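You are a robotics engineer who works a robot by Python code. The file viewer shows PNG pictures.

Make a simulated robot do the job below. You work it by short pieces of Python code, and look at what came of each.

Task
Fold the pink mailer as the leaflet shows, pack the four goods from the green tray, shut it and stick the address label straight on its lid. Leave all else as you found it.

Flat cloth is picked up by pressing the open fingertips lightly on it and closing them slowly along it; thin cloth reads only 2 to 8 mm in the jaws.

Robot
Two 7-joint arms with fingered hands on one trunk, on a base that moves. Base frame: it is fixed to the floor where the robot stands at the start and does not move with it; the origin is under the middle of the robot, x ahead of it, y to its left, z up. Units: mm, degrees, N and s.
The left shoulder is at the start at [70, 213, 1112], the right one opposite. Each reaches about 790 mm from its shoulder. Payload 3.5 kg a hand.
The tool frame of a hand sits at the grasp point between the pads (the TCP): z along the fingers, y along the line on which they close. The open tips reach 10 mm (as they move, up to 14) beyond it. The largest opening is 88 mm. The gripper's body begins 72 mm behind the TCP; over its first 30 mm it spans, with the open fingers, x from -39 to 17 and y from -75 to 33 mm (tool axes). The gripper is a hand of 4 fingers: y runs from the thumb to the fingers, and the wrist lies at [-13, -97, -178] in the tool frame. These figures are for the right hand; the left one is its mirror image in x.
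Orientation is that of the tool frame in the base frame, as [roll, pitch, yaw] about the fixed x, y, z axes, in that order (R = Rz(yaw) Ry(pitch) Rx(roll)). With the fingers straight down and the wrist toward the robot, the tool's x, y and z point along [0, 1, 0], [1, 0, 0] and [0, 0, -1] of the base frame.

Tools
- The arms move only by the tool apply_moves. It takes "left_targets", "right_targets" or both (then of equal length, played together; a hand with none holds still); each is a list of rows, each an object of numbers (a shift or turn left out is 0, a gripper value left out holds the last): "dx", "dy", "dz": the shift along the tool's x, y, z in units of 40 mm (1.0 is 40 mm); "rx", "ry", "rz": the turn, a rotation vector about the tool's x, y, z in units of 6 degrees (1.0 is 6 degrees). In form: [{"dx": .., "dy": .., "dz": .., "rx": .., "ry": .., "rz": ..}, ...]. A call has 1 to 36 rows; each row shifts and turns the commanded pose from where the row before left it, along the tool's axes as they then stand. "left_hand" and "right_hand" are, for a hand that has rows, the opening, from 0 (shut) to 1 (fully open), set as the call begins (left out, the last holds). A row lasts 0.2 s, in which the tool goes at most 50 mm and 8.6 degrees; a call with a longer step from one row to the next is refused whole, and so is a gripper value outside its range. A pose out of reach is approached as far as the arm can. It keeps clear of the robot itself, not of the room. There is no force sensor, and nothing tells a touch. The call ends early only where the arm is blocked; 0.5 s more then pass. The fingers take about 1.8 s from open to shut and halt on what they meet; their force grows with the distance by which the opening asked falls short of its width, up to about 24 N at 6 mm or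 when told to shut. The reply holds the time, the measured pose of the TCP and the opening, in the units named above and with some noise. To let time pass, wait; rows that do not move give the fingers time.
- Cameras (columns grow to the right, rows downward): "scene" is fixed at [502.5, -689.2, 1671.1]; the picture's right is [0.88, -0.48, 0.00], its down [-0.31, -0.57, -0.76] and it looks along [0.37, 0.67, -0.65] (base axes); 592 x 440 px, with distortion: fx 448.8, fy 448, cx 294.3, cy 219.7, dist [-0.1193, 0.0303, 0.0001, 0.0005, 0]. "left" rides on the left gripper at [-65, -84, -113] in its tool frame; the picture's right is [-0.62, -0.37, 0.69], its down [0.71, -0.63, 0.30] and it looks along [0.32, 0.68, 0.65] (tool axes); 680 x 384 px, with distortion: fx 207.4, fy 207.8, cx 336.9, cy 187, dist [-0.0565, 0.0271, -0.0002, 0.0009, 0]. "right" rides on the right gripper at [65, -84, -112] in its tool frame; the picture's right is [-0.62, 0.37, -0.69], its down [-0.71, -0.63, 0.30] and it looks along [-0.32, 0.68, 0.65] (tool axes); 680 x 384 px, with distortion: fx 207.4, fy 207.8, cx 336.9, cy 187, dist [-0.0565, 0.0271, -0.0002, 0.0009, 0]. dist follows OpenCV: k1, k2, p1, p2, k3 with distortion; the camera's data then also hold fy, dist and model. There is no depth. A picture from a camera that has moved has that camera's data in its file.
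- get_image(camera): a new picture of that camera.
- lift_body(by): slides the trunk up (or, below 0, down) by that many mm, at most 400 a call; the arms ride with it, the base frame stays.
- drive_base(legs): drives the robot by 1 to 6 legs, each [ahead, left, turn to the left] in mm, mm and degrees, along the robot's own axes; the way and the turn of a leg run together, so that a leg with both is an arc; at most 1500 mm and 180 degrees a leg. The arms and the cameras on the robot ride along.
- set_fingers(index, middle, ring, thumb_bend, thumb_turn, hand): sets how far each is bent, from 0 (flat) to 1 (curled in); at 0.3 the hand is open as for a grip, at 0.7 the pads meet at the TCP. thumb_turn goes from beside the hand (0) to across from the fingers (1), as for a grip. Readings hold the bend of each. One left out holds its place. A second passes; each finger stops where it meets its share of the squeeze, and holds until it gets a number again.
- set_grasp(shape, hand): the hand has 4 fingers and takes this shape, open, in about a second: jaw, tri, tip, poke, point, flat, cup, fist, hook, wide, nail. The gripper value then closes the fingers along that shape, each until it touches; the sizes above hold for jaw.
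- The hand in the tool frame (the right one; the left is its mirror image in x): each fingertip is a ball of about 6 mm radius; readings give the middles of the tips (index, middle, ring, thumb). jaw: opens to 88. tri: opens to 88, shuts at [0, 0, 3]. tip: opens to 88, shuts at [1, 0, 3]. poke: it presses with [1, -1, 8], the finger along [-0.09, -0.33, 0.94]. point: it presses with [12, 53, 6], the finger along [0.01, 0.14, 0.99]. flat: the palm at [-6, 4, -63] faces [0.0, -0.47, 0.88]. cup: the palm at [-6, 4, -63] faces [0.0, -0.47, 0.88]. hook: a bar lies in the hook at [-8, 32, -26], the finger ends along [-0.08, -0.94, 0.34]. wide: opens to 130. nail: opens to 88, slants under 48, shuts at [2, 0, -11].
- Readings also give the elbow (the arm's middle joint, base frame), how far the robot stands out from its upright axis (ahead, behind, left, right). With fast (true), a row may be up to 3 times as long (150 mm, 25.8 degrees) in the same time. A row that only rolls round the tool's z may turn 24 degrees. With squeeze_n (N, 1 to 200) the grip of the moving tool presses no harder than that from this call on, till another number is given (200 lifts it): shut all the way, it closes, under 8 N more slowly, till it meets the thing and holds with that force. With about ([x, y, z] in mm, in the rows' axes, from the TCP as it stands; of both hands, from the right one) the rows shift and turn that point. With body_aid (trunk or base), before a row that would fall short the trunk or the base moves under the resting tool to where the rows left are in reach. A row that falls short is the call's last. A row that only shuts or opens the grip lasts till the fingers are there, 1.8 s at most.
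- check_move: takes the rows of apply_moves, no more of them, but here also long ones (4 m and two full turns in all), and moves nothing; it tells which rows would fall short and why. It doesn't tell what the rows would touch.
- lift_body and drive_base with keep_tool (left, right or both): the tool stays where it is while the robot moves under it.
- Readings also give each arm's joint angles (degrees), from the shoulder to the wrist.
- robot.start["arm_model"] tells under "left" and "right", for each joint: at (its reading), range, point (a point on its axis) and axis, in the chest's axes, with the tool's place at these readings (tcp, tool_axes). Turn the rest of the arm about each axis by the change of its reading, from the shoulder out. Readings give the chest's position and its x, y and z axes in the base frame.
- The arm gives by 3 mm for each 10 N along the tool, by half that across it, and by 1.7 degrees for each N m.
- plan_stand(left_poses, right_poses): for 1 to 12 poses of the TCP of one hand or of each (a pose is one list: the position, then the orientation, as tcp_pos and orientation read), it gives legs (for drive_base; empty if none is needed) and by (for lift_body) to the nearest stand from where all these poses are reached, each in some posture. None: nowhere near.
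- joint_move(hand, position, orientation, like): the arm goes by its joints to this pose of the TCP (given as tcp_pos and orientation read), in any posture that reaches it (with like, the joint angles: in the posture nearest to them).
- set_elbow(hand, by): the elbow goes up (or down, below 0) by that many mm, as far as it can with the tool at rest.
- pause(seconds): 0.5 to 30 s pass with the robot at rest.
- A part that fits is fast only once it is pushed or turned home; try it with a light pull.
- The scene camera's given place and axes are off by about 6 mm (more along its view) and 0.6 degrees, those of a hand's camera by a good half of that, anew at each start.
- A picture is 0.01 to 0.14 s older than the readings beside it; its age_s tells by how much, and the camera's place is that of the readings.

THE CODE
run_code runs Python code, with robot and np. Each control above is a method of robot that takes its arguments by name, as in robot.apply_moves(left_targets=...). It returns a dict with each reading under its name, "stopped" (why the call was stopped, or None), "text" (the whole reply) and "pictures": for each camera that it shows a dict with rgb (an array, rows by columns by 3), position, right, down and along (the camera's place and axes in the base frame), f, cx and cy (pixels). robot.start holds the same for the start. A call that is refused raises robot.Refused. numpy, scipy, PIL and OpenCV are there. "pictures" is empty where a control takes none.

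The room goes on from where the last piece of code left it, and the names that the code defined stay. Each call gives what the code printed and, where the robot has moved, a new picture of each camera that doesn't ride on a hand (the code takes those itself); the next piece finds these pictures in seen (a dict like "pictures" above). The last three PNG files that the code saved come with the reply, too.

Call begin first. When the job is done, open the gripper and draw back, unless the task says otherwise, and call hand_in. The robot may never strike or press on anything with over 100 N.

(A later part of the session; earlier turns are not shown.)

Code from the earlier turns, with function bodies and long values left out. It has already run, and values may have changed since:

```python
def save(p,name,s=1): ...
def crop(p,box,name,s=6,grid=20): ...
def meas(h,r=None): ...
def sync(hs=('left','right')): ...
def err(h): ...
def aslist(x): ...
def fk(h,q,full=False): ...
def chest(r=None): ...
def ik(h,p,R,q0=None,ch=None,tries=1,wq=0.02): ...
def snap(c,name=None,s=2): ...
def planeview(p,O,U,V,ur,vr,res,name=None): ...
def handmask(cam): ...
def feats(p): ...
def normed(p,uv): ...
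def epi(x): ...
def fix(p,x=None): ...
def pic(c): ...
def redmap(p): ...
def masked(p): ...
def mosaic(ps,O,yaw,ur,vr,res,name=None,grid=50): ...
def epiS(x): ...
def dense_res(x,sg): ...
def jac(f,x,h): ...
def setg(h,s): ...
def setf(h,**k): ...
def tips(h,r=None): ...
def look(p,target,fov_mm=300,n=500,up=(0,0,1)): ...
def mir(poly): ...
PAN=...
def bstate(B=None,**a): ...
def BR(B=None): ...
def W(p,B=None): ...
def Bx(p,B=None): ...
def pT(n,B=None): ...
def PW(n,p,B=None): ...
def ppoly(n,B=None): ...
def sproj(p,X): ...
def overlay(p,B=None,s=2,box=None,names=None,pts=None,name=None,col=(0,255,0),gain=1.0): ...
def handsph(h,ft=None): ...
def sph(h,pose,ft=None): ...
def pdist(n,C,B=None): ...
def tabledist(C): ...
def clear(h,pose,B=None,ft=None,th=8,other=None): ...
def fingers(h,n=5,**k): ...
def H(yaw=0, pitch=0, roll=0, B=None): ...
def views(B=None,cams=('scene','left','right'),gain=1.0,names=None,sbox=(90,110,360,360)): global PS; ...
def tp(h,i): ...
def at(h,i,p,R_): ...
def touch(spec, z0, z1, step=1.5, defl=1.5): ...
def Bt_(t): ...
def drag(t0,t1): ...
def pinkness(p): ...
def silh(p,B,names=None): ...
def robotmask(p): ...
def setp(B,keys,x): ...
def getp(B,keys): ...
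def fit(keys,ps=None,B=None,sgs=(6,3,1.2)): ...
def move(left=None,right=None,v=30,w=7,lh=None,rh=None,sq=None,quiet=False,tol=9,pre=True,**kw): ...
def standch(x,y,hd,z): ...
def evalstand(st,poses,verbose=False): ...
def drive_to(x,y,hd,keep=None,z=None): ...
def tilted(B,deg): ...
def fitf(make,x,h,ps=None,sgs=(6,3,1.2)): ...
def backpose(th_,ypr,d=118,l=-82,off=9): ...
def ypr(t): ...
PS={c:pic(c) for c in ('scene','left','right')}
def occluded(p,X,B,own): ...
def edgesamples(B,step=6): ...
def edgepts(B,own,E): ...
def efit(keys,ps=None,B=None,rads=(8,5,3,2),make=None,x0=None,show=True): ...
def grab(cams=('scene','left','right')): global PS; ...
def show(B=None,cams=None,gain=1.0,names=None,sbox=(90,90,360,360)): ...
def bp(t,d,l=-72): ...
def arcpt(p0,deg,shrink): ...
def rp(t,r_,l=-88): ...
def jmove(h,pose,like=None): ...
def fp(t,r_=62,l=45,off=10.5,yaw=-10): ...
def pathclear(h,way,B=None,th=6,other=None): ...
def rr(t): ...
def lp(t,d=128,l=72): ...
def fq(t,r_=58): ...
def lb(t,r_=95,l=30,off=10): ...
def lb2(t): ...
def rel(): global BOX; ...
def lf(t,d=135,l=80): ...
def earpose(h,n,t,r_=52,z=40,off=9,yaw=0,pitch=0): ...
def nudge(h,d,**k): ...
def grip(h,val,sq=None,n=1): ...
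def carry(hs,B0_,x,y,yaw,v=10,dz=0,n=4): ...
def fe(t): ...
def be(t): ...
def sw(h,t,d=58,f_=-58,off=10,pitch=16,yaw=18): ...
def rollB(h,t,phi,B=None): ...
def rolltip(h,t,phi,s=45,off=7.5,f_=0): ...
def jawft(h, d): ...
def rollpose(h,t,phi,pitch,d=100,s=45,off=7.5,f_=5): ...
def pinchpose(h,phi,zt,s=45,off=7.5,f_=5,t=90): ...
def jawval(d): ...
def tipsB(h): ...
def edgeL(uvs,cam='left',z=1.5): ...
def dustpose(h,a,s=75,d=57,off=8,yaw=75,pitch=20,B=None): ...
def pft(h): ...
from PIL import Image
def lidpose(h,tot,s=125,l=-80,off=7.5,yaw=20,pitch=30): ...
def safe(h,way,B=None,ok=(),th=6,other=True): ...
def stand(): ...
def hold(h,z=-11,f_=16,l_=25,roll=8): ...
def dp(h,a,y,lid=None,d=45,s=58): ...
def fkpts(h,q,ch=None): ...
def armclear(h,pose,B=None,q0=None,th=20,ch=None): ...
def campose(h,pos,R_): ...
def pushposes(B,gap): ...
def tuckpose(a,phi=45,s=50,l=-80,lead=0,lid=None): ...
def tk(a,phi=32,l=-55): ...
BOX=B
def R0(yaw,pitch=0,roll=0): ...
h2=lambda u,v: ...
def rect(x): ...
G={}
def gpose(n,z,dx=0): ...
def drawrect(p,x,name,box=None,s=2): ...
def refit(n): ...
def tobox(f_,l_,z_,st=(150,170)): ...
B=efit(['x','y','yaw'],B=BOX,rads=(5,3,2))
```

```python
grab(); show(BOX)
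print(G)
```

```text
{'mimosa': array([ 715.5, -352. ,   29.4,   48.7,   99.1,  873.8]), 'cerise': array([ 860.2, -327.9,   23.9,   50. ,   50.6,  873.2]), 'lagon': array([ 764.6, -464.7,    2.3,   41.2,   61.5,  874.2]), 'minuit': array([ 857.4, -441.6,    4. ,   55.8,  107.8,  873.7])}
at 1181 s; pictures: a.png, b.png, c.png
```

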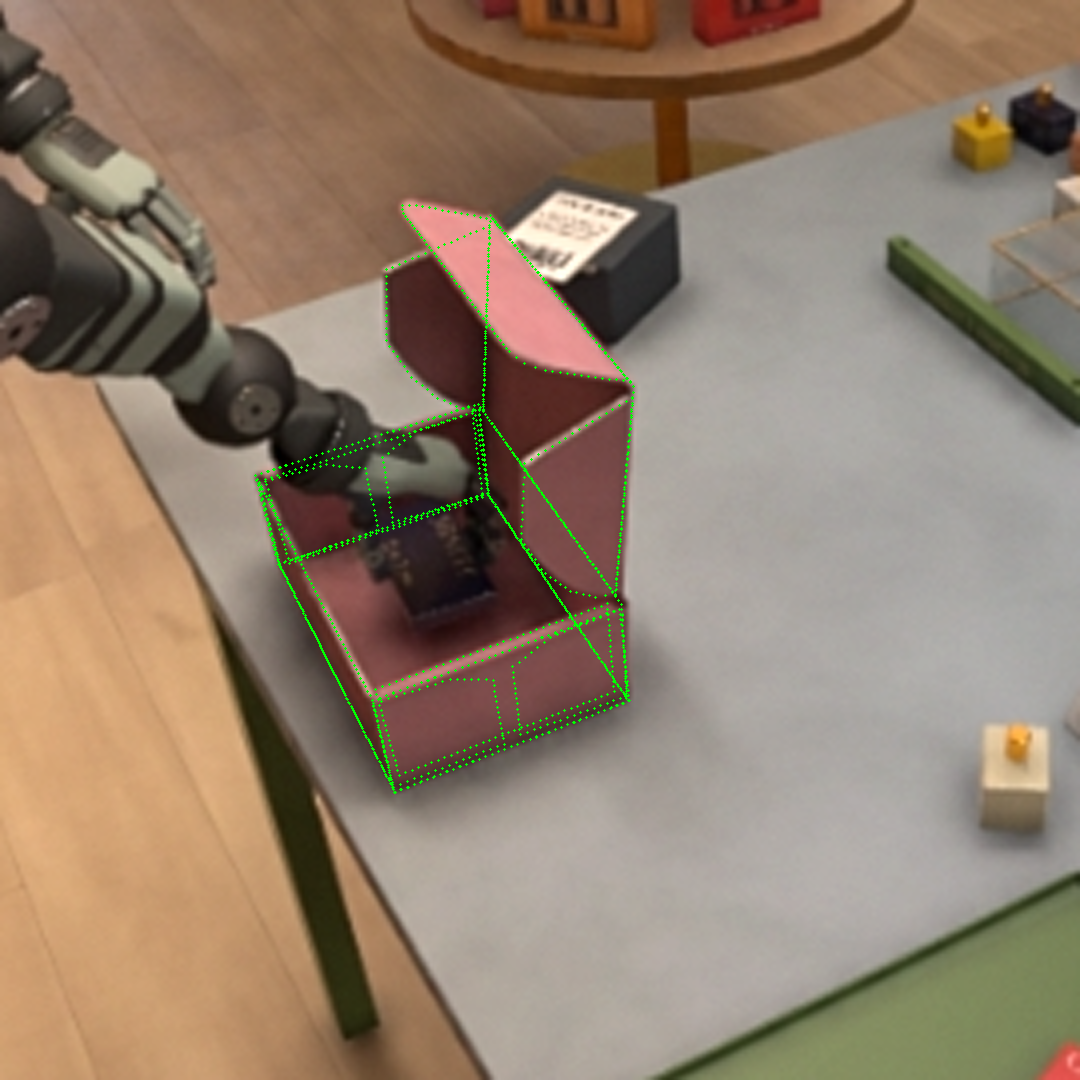

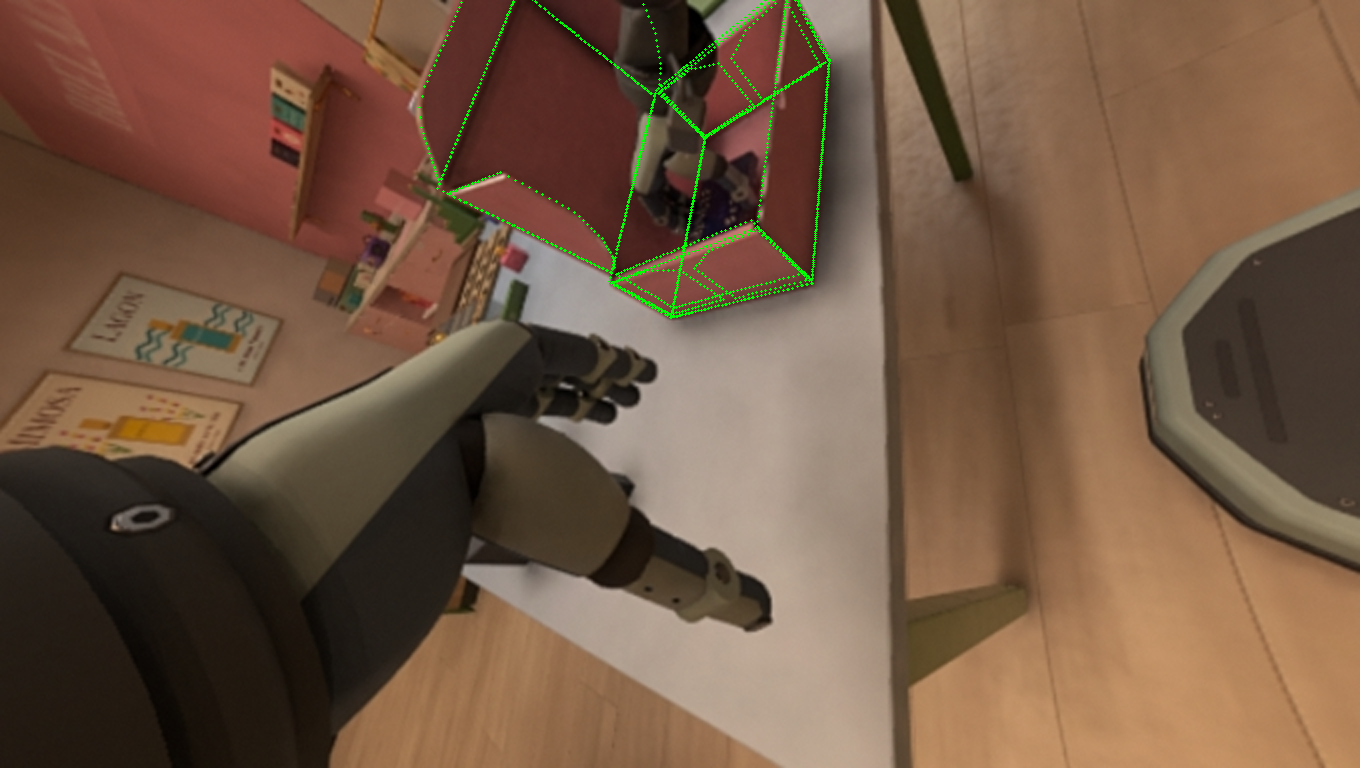

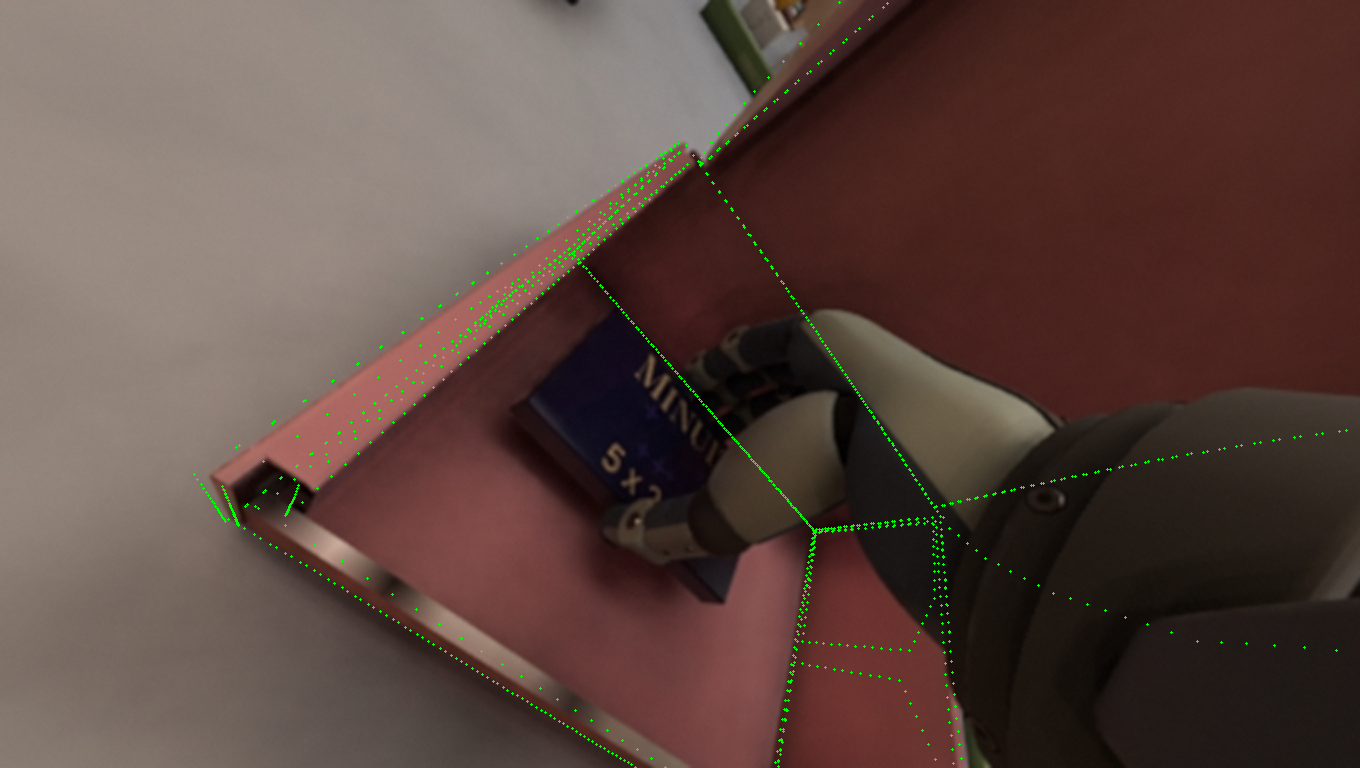

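```python
print(armclear('right',(W([6,39,13.5]),H(0)))[0])
move(right=(W([6,39,13.5]),H(0)),v=6)
grip('right',0.74,sq=200,n=3)
p=pic('right'); save(p,'a.png',2)
move(right=(W([6,39,45]),H(0)),v=10)
p=pic('right'); save(p,'b.png',2)
```

```text
{}
right [710.8 210.9 874.9] err [ 1.4  1.2 -0.1] [ 0.2 -0.1 -0.2] gap 52.5
right gap 65.7 [[4.9, 38.0, 3.4], [-8.8, 39.9, 4.2], [-23.5, 39.0, 0.6], [1.0, -40.4, 2.9]]
right [710.4 210.7 907.1] err [1.  1.  0.6] [ 0.2 -0.3 -0.2] gap 65.7
at 1190 s; pictures: scene, a.png, b.png
```

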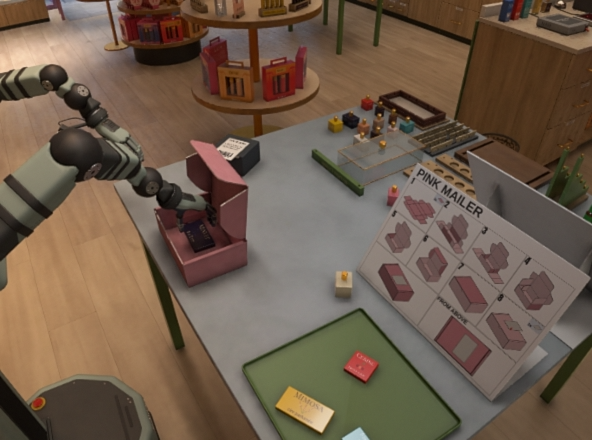

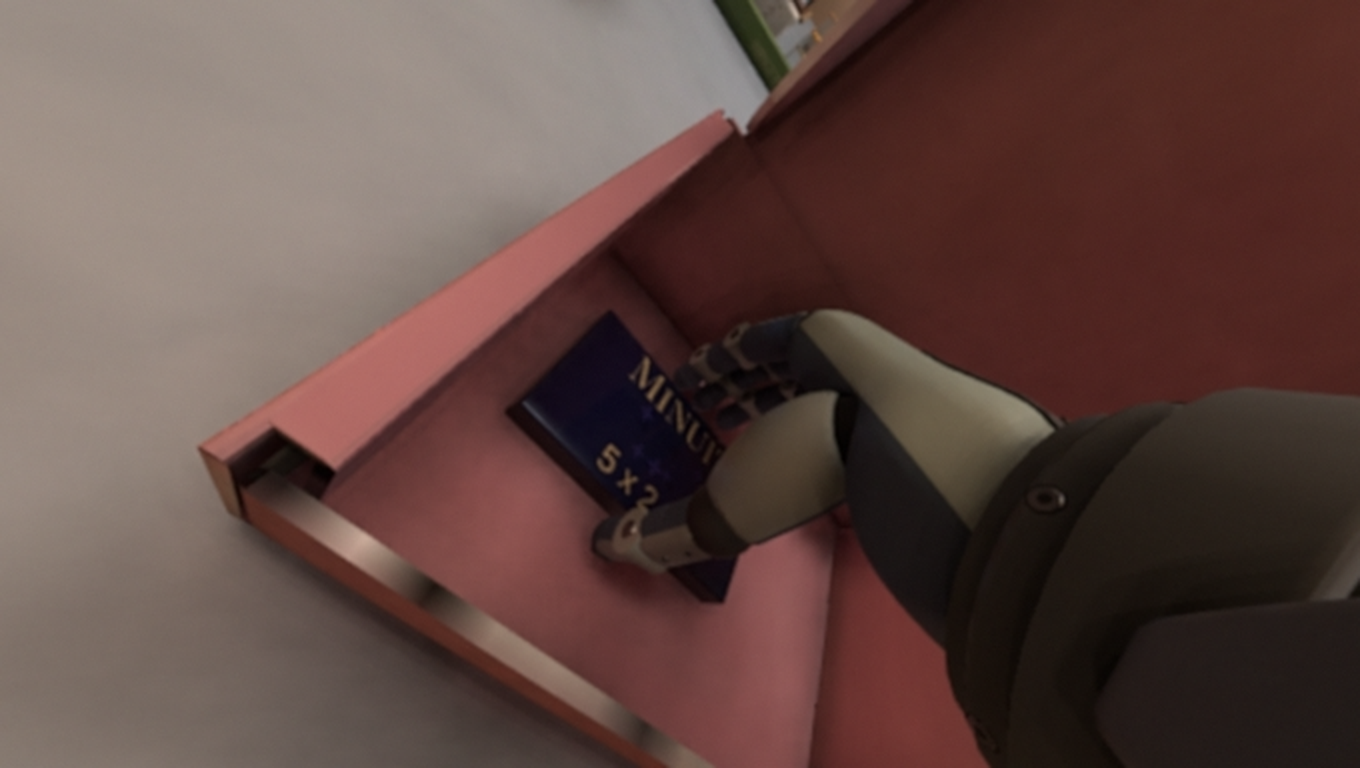

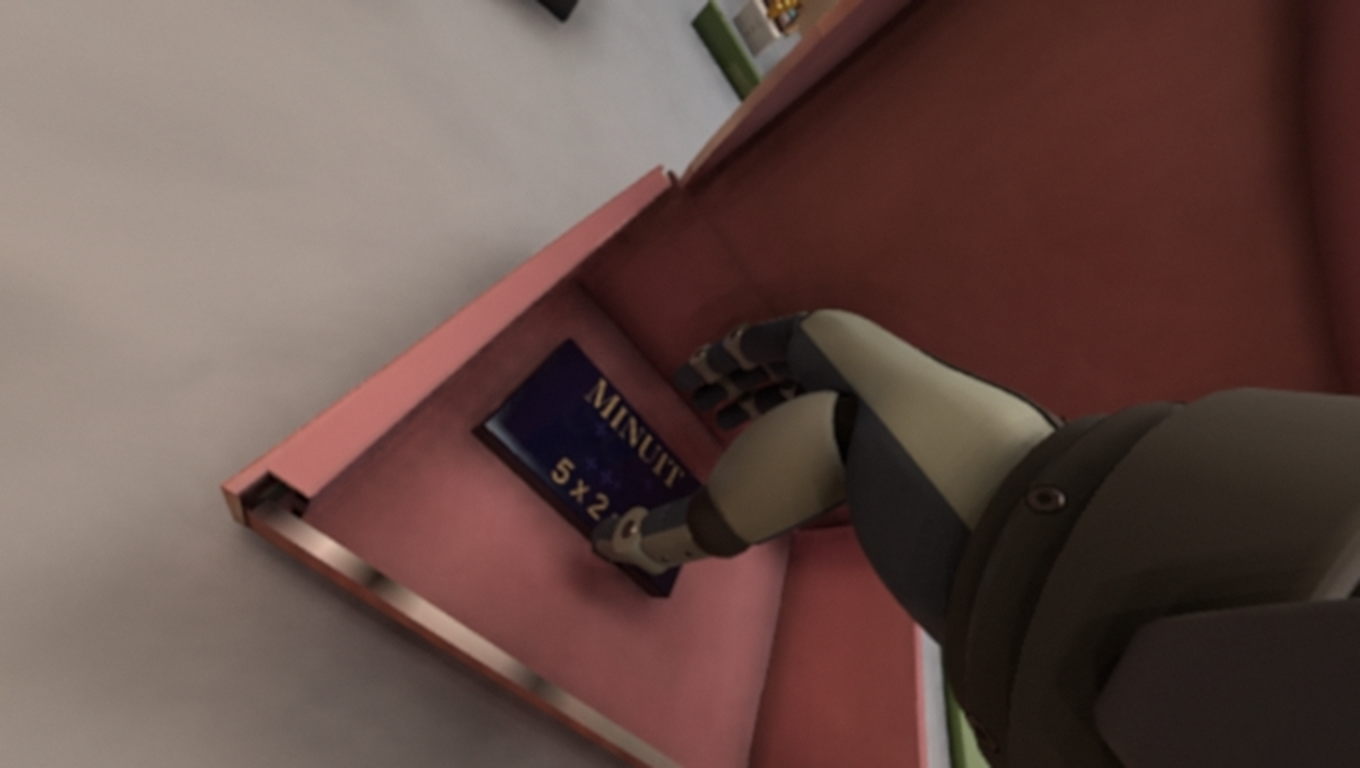

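```python
def frombox(f_,l_):
    way=[(W([f_,l_,112]),H(0)),(W([-50,l_,120]),H(0)),(W([-50,-170,120]),H(0)),(np.array([735,-130,985.]),R0(5))]
    print(safe('right',way,ok=('base','table')))
    move(right=way[0],v=14); move(right=way[1:],v=26)
    drive_to(225,20,0,keep='both')
def hover(n):
    grip('right',0.85,sq=200)
    move(right=[(np.array([790,-280,985.]),R0(5)),gpose(n,960)],v=28)
    p1=pic('right')
    move(right=gpose(n,900),v=16)
    p2=pic('right'); drawrect(p1,G[n],'a.png'); drawrect(p2,G[n],'b.png',(150,80,450,384),4)
    return p1,p2
frombox(6,39); P1,P2=hover('mimosa'); print(stand())
```

```text
{}
right [710.9 210.7 974.6] err [1.5 1.  1.1] [ 0.2 -0.2 -0.3] gap 65.7
right [ 734.5 -128.7  988.1] err [-0.5  1.3  3.1] [-0.1 -0.1 -0.3] gap 65.7
 [224.3, 22.2, 0.2] [227.5, 25.9, 1168.0] [('left', array([-2.9,  1.9, -0.9])), ('right', array([-1.2,  2.3,  1.9]))]
right gap 74.5 [[4.4, 43.0, 3.1], [-9.1, 43.8, 3.2], [-23.5, 43.0, 1.4], [-0.4, -44.4, 3.2]]
right [ 712.8 -350.1  960.2] err [-0.3 -2.4  0.2] [-0.  -0.1  0.1] gap 74.5
right [ 713.7 -350.8  898.5] err [ 0.6 -3.1 -1.5] [-0.   0.   0.1] gap 74.5
(224.4, 22.2, 0.2, 1168.5)
at 1212 s; pictures: scene, a.png, b.png
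```

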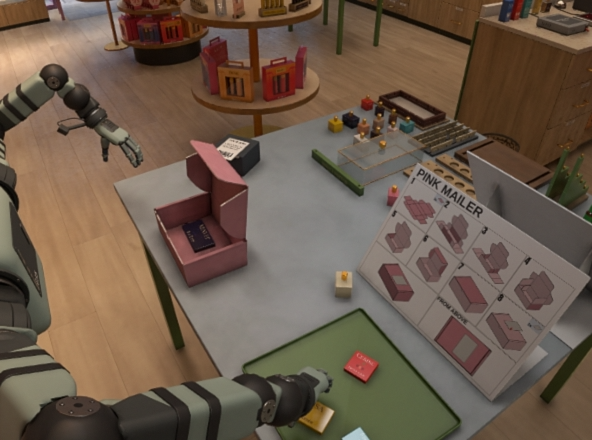

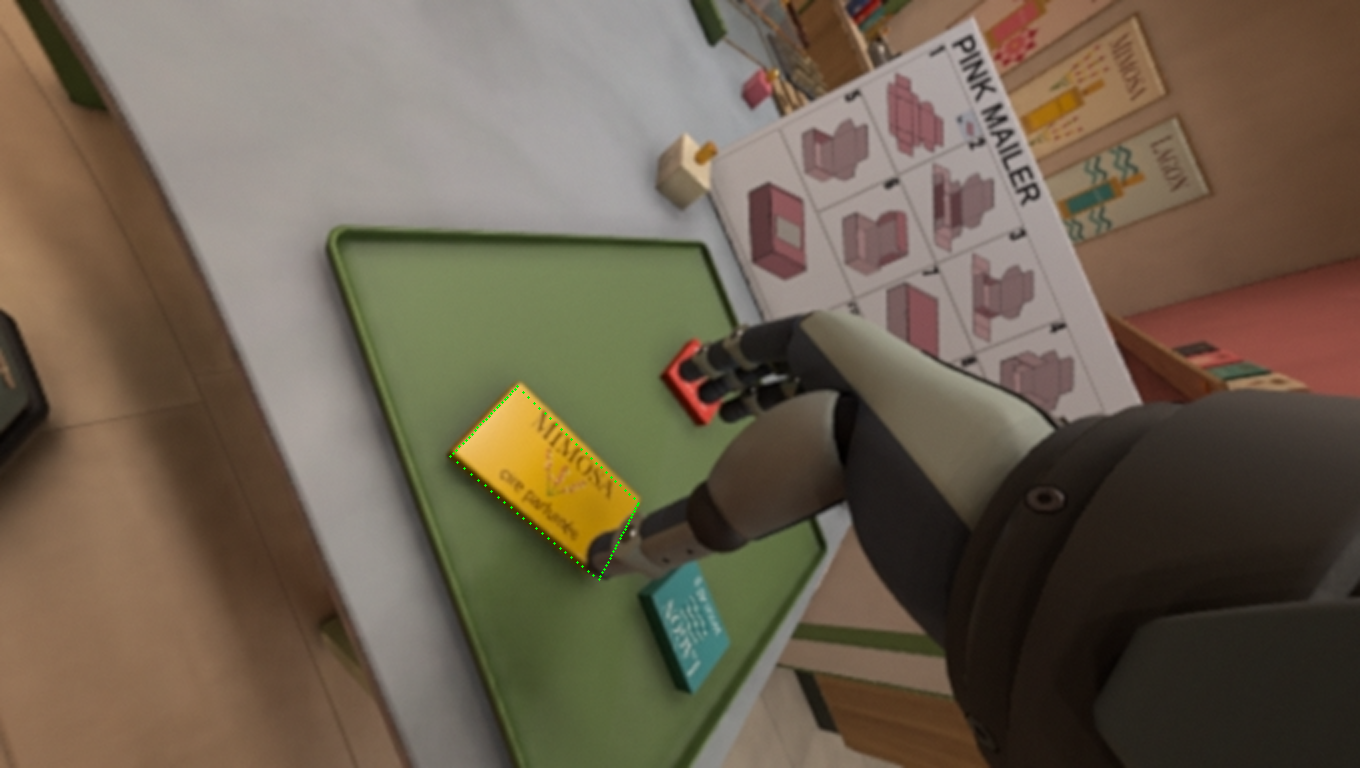

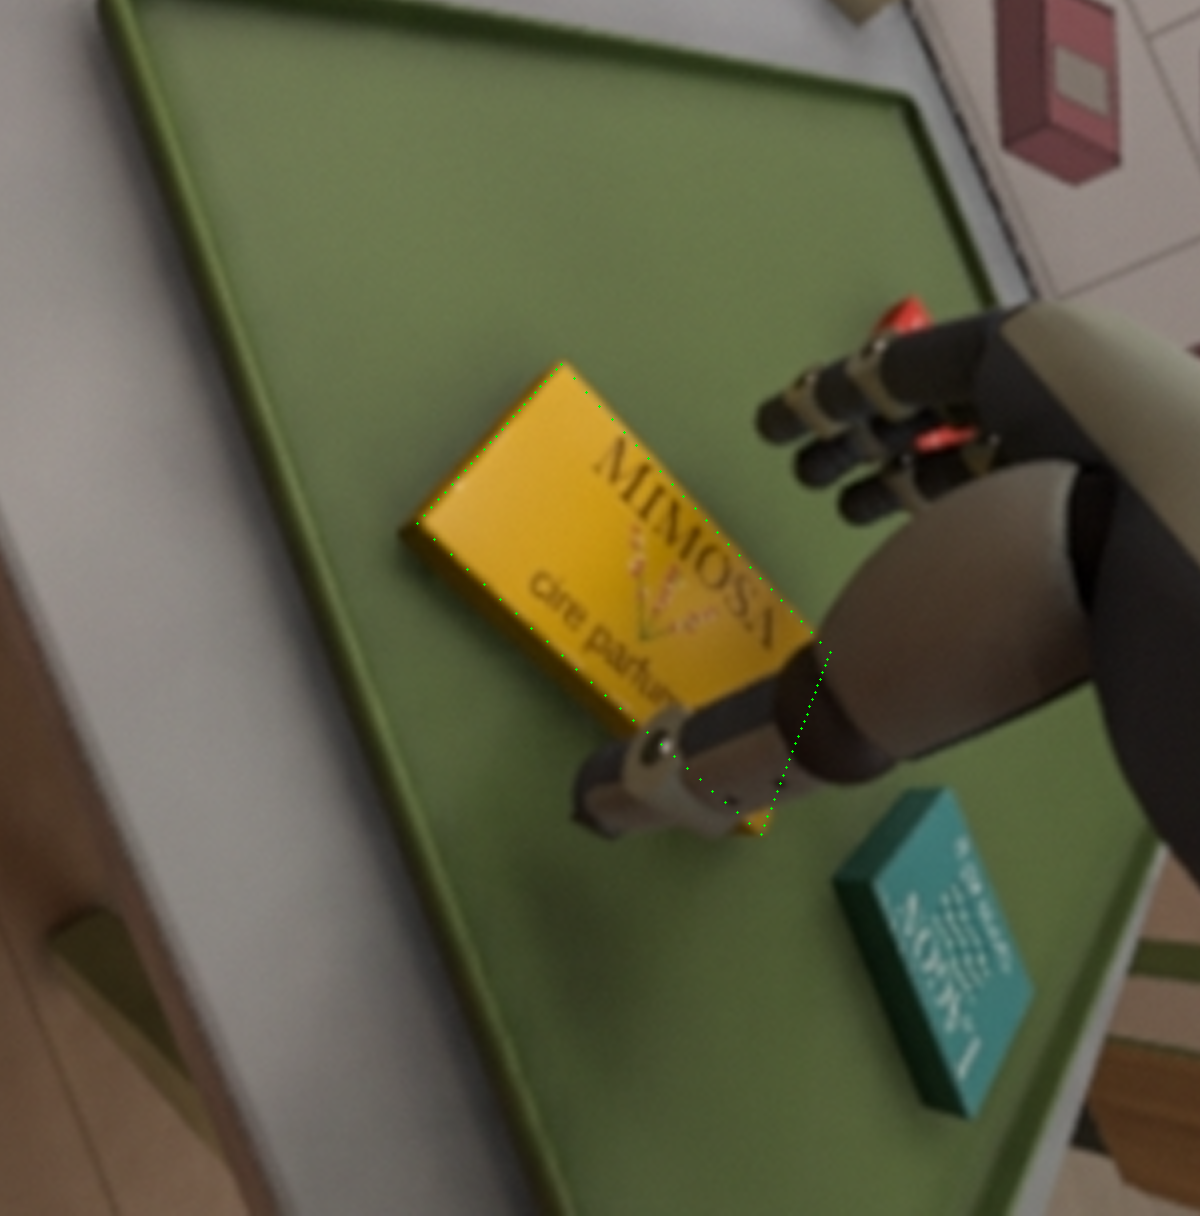

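```python
def pick(n,z=875.2,op=0.78):
    sync(['right']); grip('right',op,sq=200)
    move(right=gpose(n,886),v=10); sync(['right'])
    move(right=gpose(n,z),v=6)
    grip('right',0,sq=10,n=4)
    p1=pic('right')
    move(right=gpose(n,900),v=8); move(right=gpose(n,960),v=20)
    p2=pic('right'); crop(p1,(150,80,450,384),'a.png',3); crop(p2,(150,80,450,384),'b.png',3)
pick('mimosa')
```

```text
right gap 68.1 [[5.2, 40.2, 3.5], [-9.1, 39.7, 3.4], [-22.1, 39.7, 0.1], [-0.8, -40.4, 3.8]]
right [ 711.8 -347.1  886.3] err [-1.3  0.6  0.3] [ 0.  -0.   0.2] gap 68.1
right [ 714.4 -346.3  876.1] err [1.3 1.4 0.9] [-0.  -0.1 -0.5] gap 68.1
right gap 44.3 [[4.8, 27.1, 3.0], [-8.7, 27.1, 2.9], [-22.5, 27.1, 0.4], [1.0, -30.9, 3.0]]
right [ 712.3 -346.   901. ] err [-0.8  1.7  1. ] [-0.  -0.1 -0.5] gap 44.1
right [ 712.4 -346.2  961.1] err [-0.7  1.5  1.1] [-0.1 -0.2 -0.5] gap 44.1
at 1225 s; pictures: scene, a.png, b.png
```

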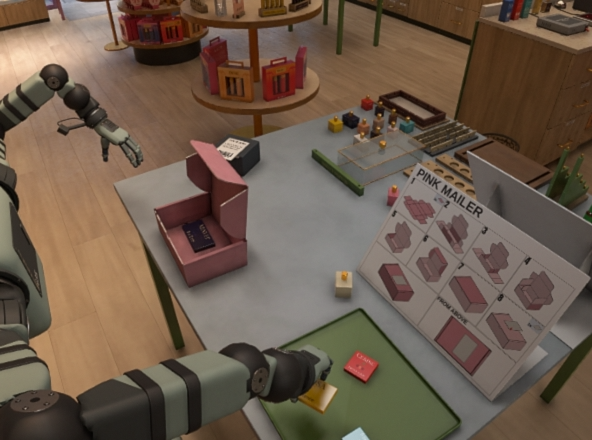

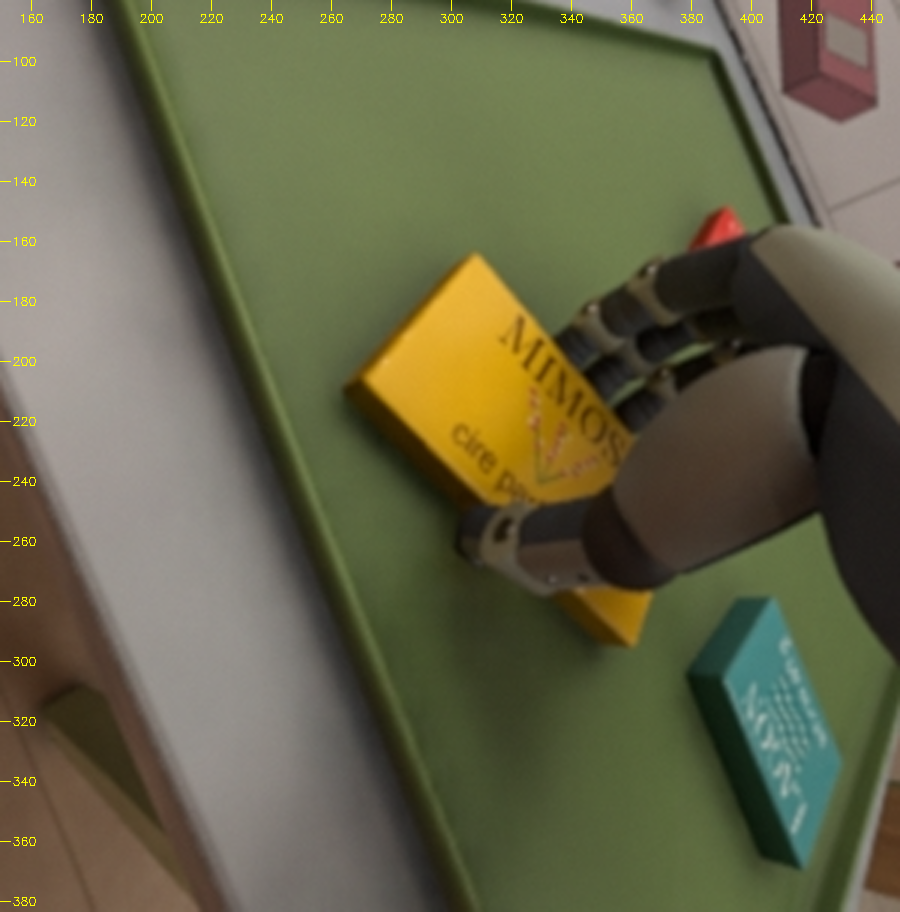

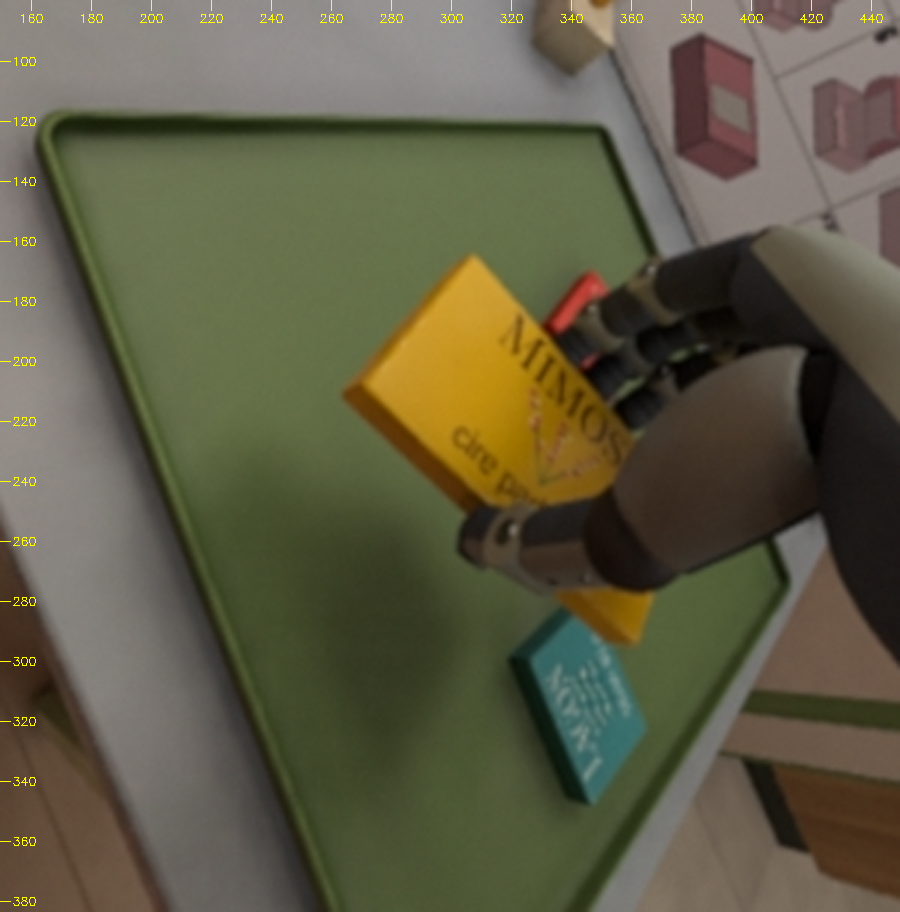

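```python
tobox(7,39,45)
sync(['right']); move(right=(W([7,39,32]),H(0)),v=6)
grab(); p=PS['right']; save(p,'a.png',2); crop(PS['scene'],(140,170,260,290),'b.png',8)
print(Bx(meas('right')[0]))
```

```text
right [ 736.7 -128.1  986.8] err [1.7 1.9 1.8] [-0.2 -0.  -0.5] gap 43.9
 [150.5, 175.2, 0.2] [153.1, 171.3, 1168.4] [('left', array([-0.1, -0.7,  1.1])), ('right', array([1.6, 1.4, 1.4]))]
{} [{}, {}, {}]
right [710.6 208.3 974.4] err [ 0.2 -1.4  0.9] [ 0.  -0.   0.1] gap 43.4
right [708.9 208.8 907.5] err [-1.5 -0.9  1. ] [ 0.  -0.   0.1] gap 43.4
right [710.2 209.5 891.2] err [-0.2 -0.2 -2.3] [-0.1 -0.   0.1] gap 43.4
[ 6.7 38.8 29.7]
at 1247 s; pictures: scene, a.png, b.png
```

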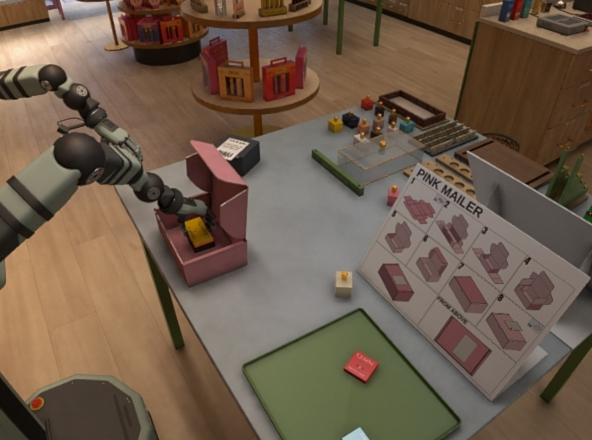

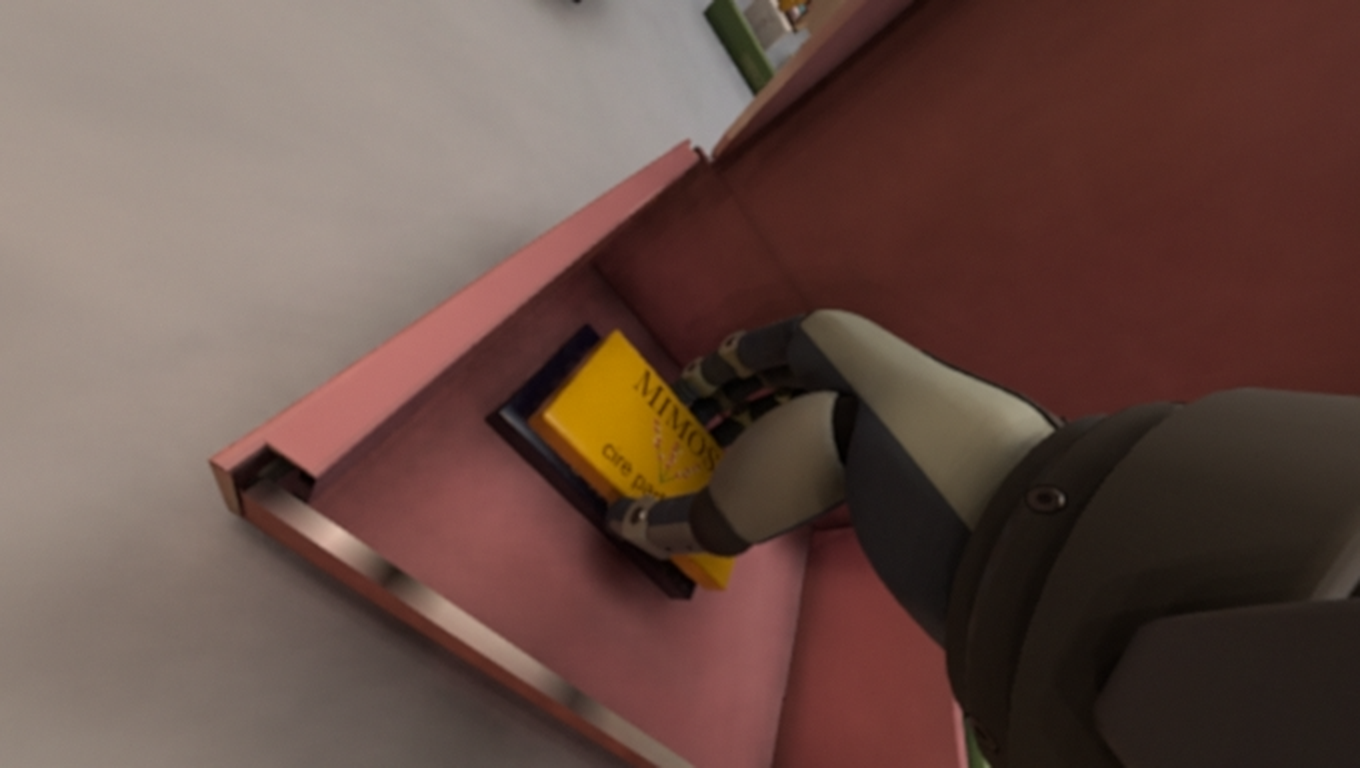

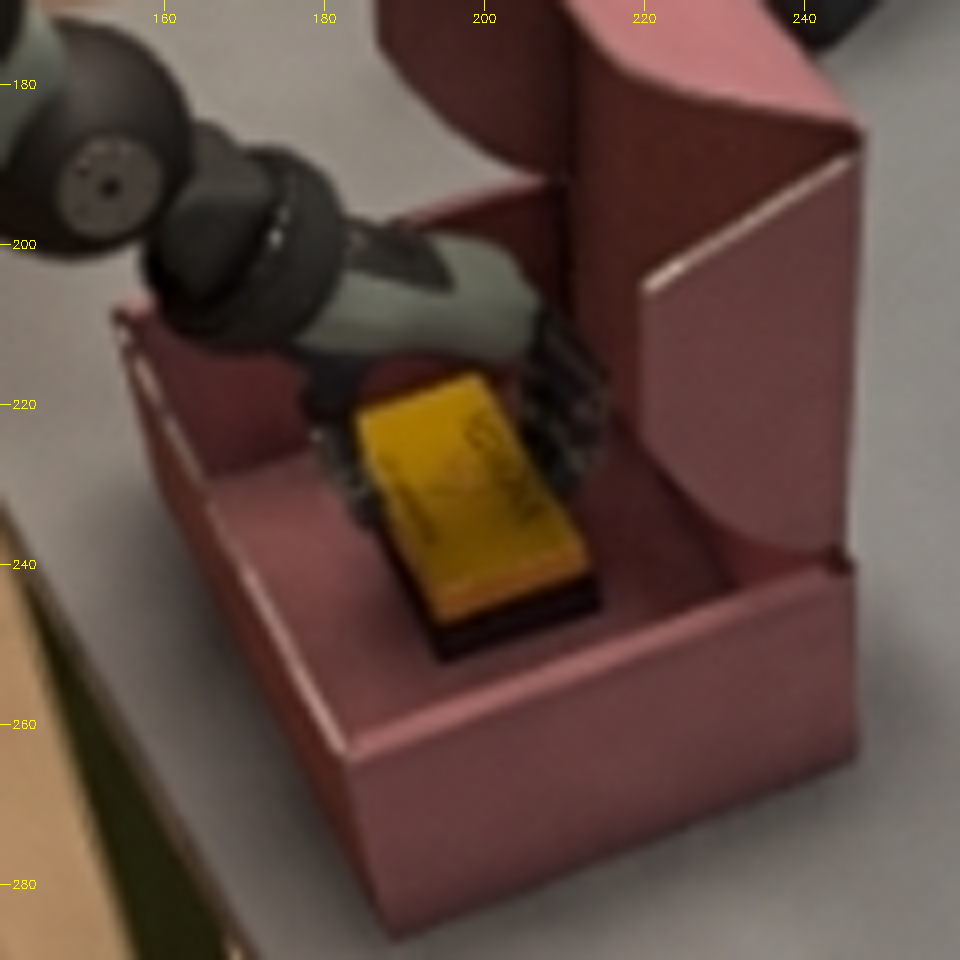

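```python
nudge('right',[0,0,-4.5],v=5); print(Bx(meas('right')[0]))
grip('right',0.68,sq=200,n=3)
move(right=(W([7,39,60]),H(0)),v=10)
p=pic('right'); save(p,'c.png',2)
frombox(7,39); P1,P2=hover('lagon')
Image.open('c.png').save('c.png')
```

```text
right [709.1 210.4 887.9] err [-1.3  0.7 -1.1] [-0.1 -0.   0.1] gap 43.4
[ 5.7 39.7 26.4]
right gap 60.0 [[6.4, 35.4, 3.9], [-9.0, 35.7, 2.7], [-22.9, 36.0, -0.3], [-0.2, -37.3, 2.1]]
right [710.3 209.8 921.1] err [-0.1  0.1 -0.4] [-0.1 -0.   0.1] gap 60.0
{}
right [710.9 210.9 972.8] err [ 0.5  1.2 -0.7] [ 0.  -0.   0.1] gap 60.0
right [ 734.3 -131.2  984. ] err [-0.7 -1.2 -1. ] [ 0.3  0.1 -0.3] gap 60.0
 [224.3, 18.4, -0.1] [227.0, 19.4, 1168.7] [('left', array([-0.7,  2.4,  0.1])), ('right', array([-1.2,  0.9, -1.4]))]
right gap 74.9 [[5.0, 43.9, 4.0], [-8.1, 44.2, 3.5], [-23.2, 42.9, 0.6], [0.1, -44.1, 2.0]]
right [ 764.8 -460.   958.3] err [ 0.4 -0.3 -1.7] [0.1 0.1 0.4] gap 74.9
right [ 765.  -460.7  899.4] err [ 0.6 -1.  -0.6] [0.1 0.  0.4] gap 74.9
at 1276 s; pictures: scene, a.png, b.png, c.png
```

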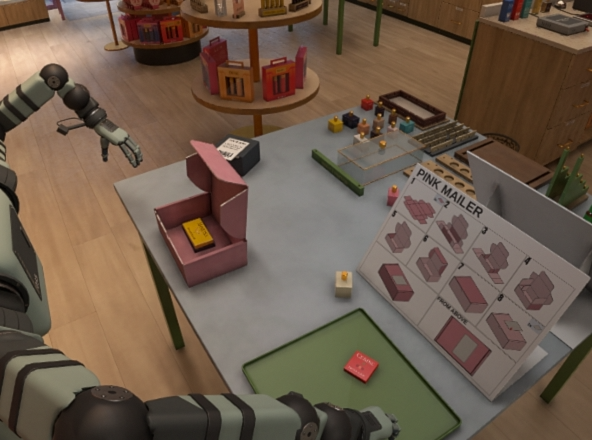

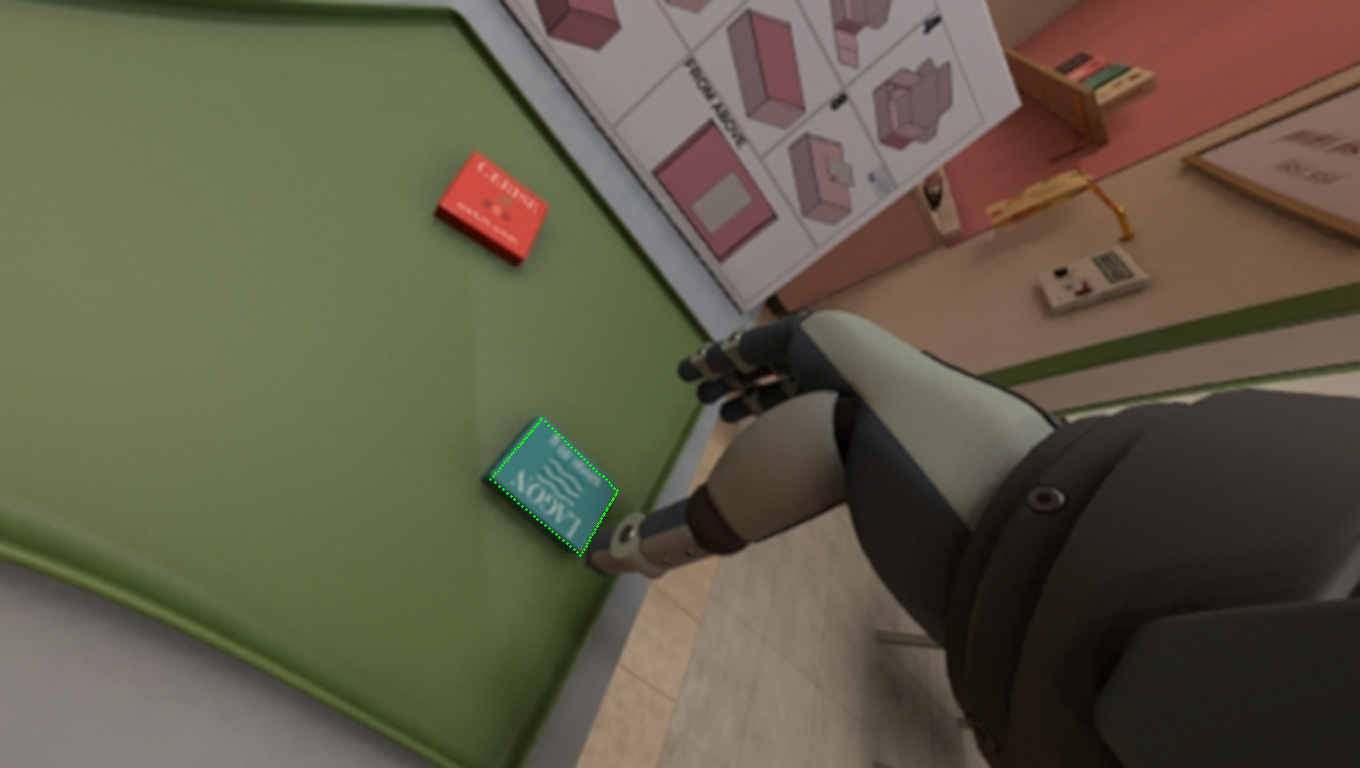

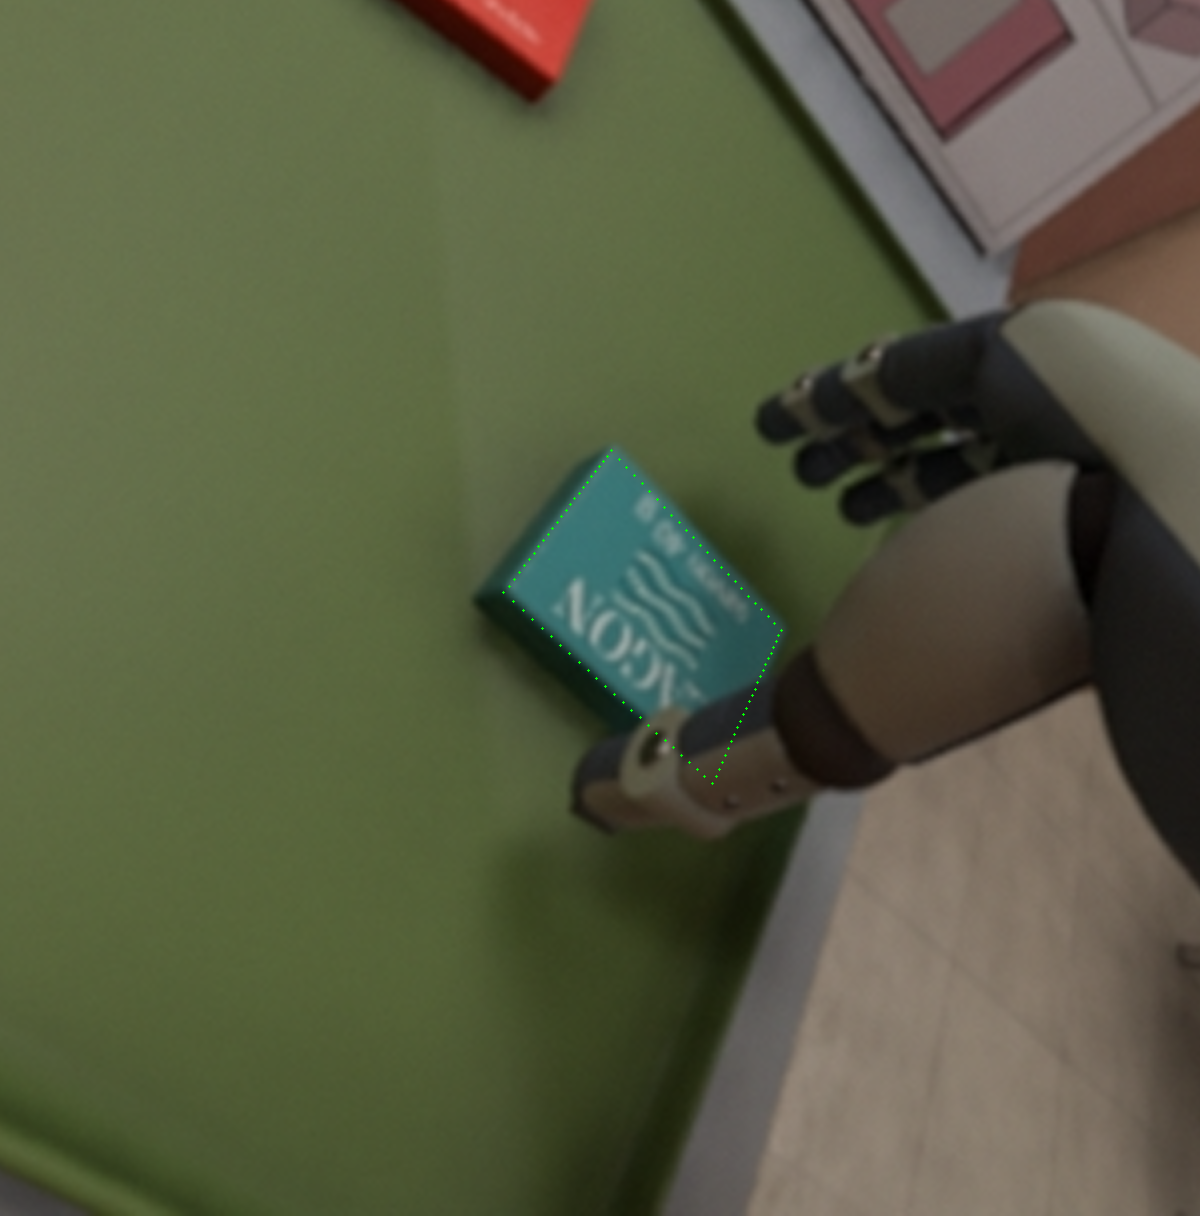

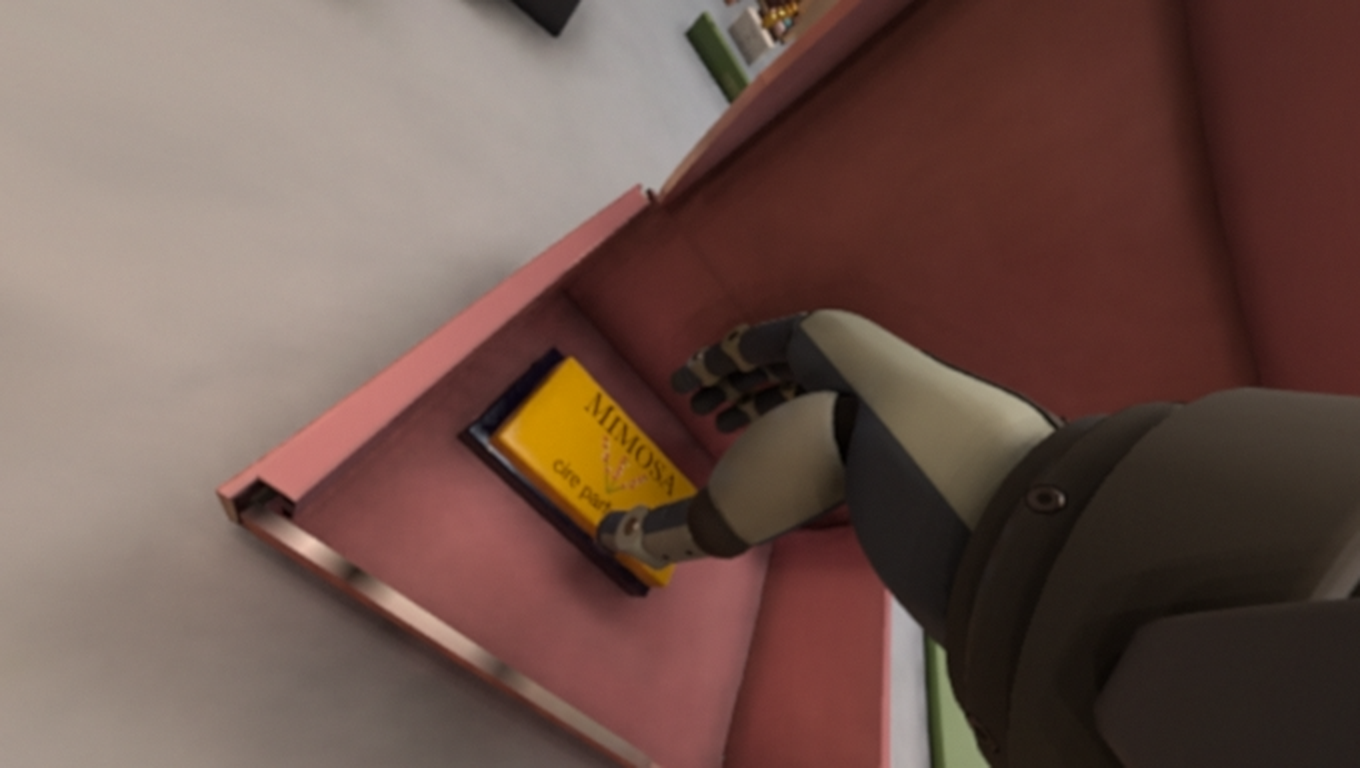

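```python
G['lagon'][0]+=1
pick('lagon',op=0.72)
print(PAN['siR'] if 'siR' in PAN else None, Bx(PW('siR',[0,0,0],BOX)))
```

```text
right gap 65.1 [[5.4, 37.8, 3.4], [-8.1, 38.4, 3.0], [-23.2, 39.1, 0.3], [0.1, -37.7, 3.2]]
right [ 766.9 -459.2  885.9] err [ 1.5  0.5 -0.1] [-0.   0.1 -0.2] gap 64.7
right [ 763.1 -459.6  876.5] err [-2.3  0.1  1.3] [-0.1 -0.1 -0.2] gap 64.7
right gap 35.5 [[5.3, 21.4, 3.5], [-10.1, 21.7, 2.9], [-22.9, 22.4, -0.5], [1.8, -27.9, 2.7]]
right [ 764.4 -458.8  900.1] err [-1.   0.9  0.1] [-0.1 -0.2 -0.2] gap 35.6
right [ 763.3 -459.3  959.2] err [-2.1  0.4 -0.8] [-0.1 -0.1 -0.2] gap 35.7
('stR', (0, -205), (-1, 0), [(-73, -205), (-71, -279), (71, -279), (73, -205)]) [   0. -111.  283.]
at 1289 s; pictures: scene, a.png, b.png
```

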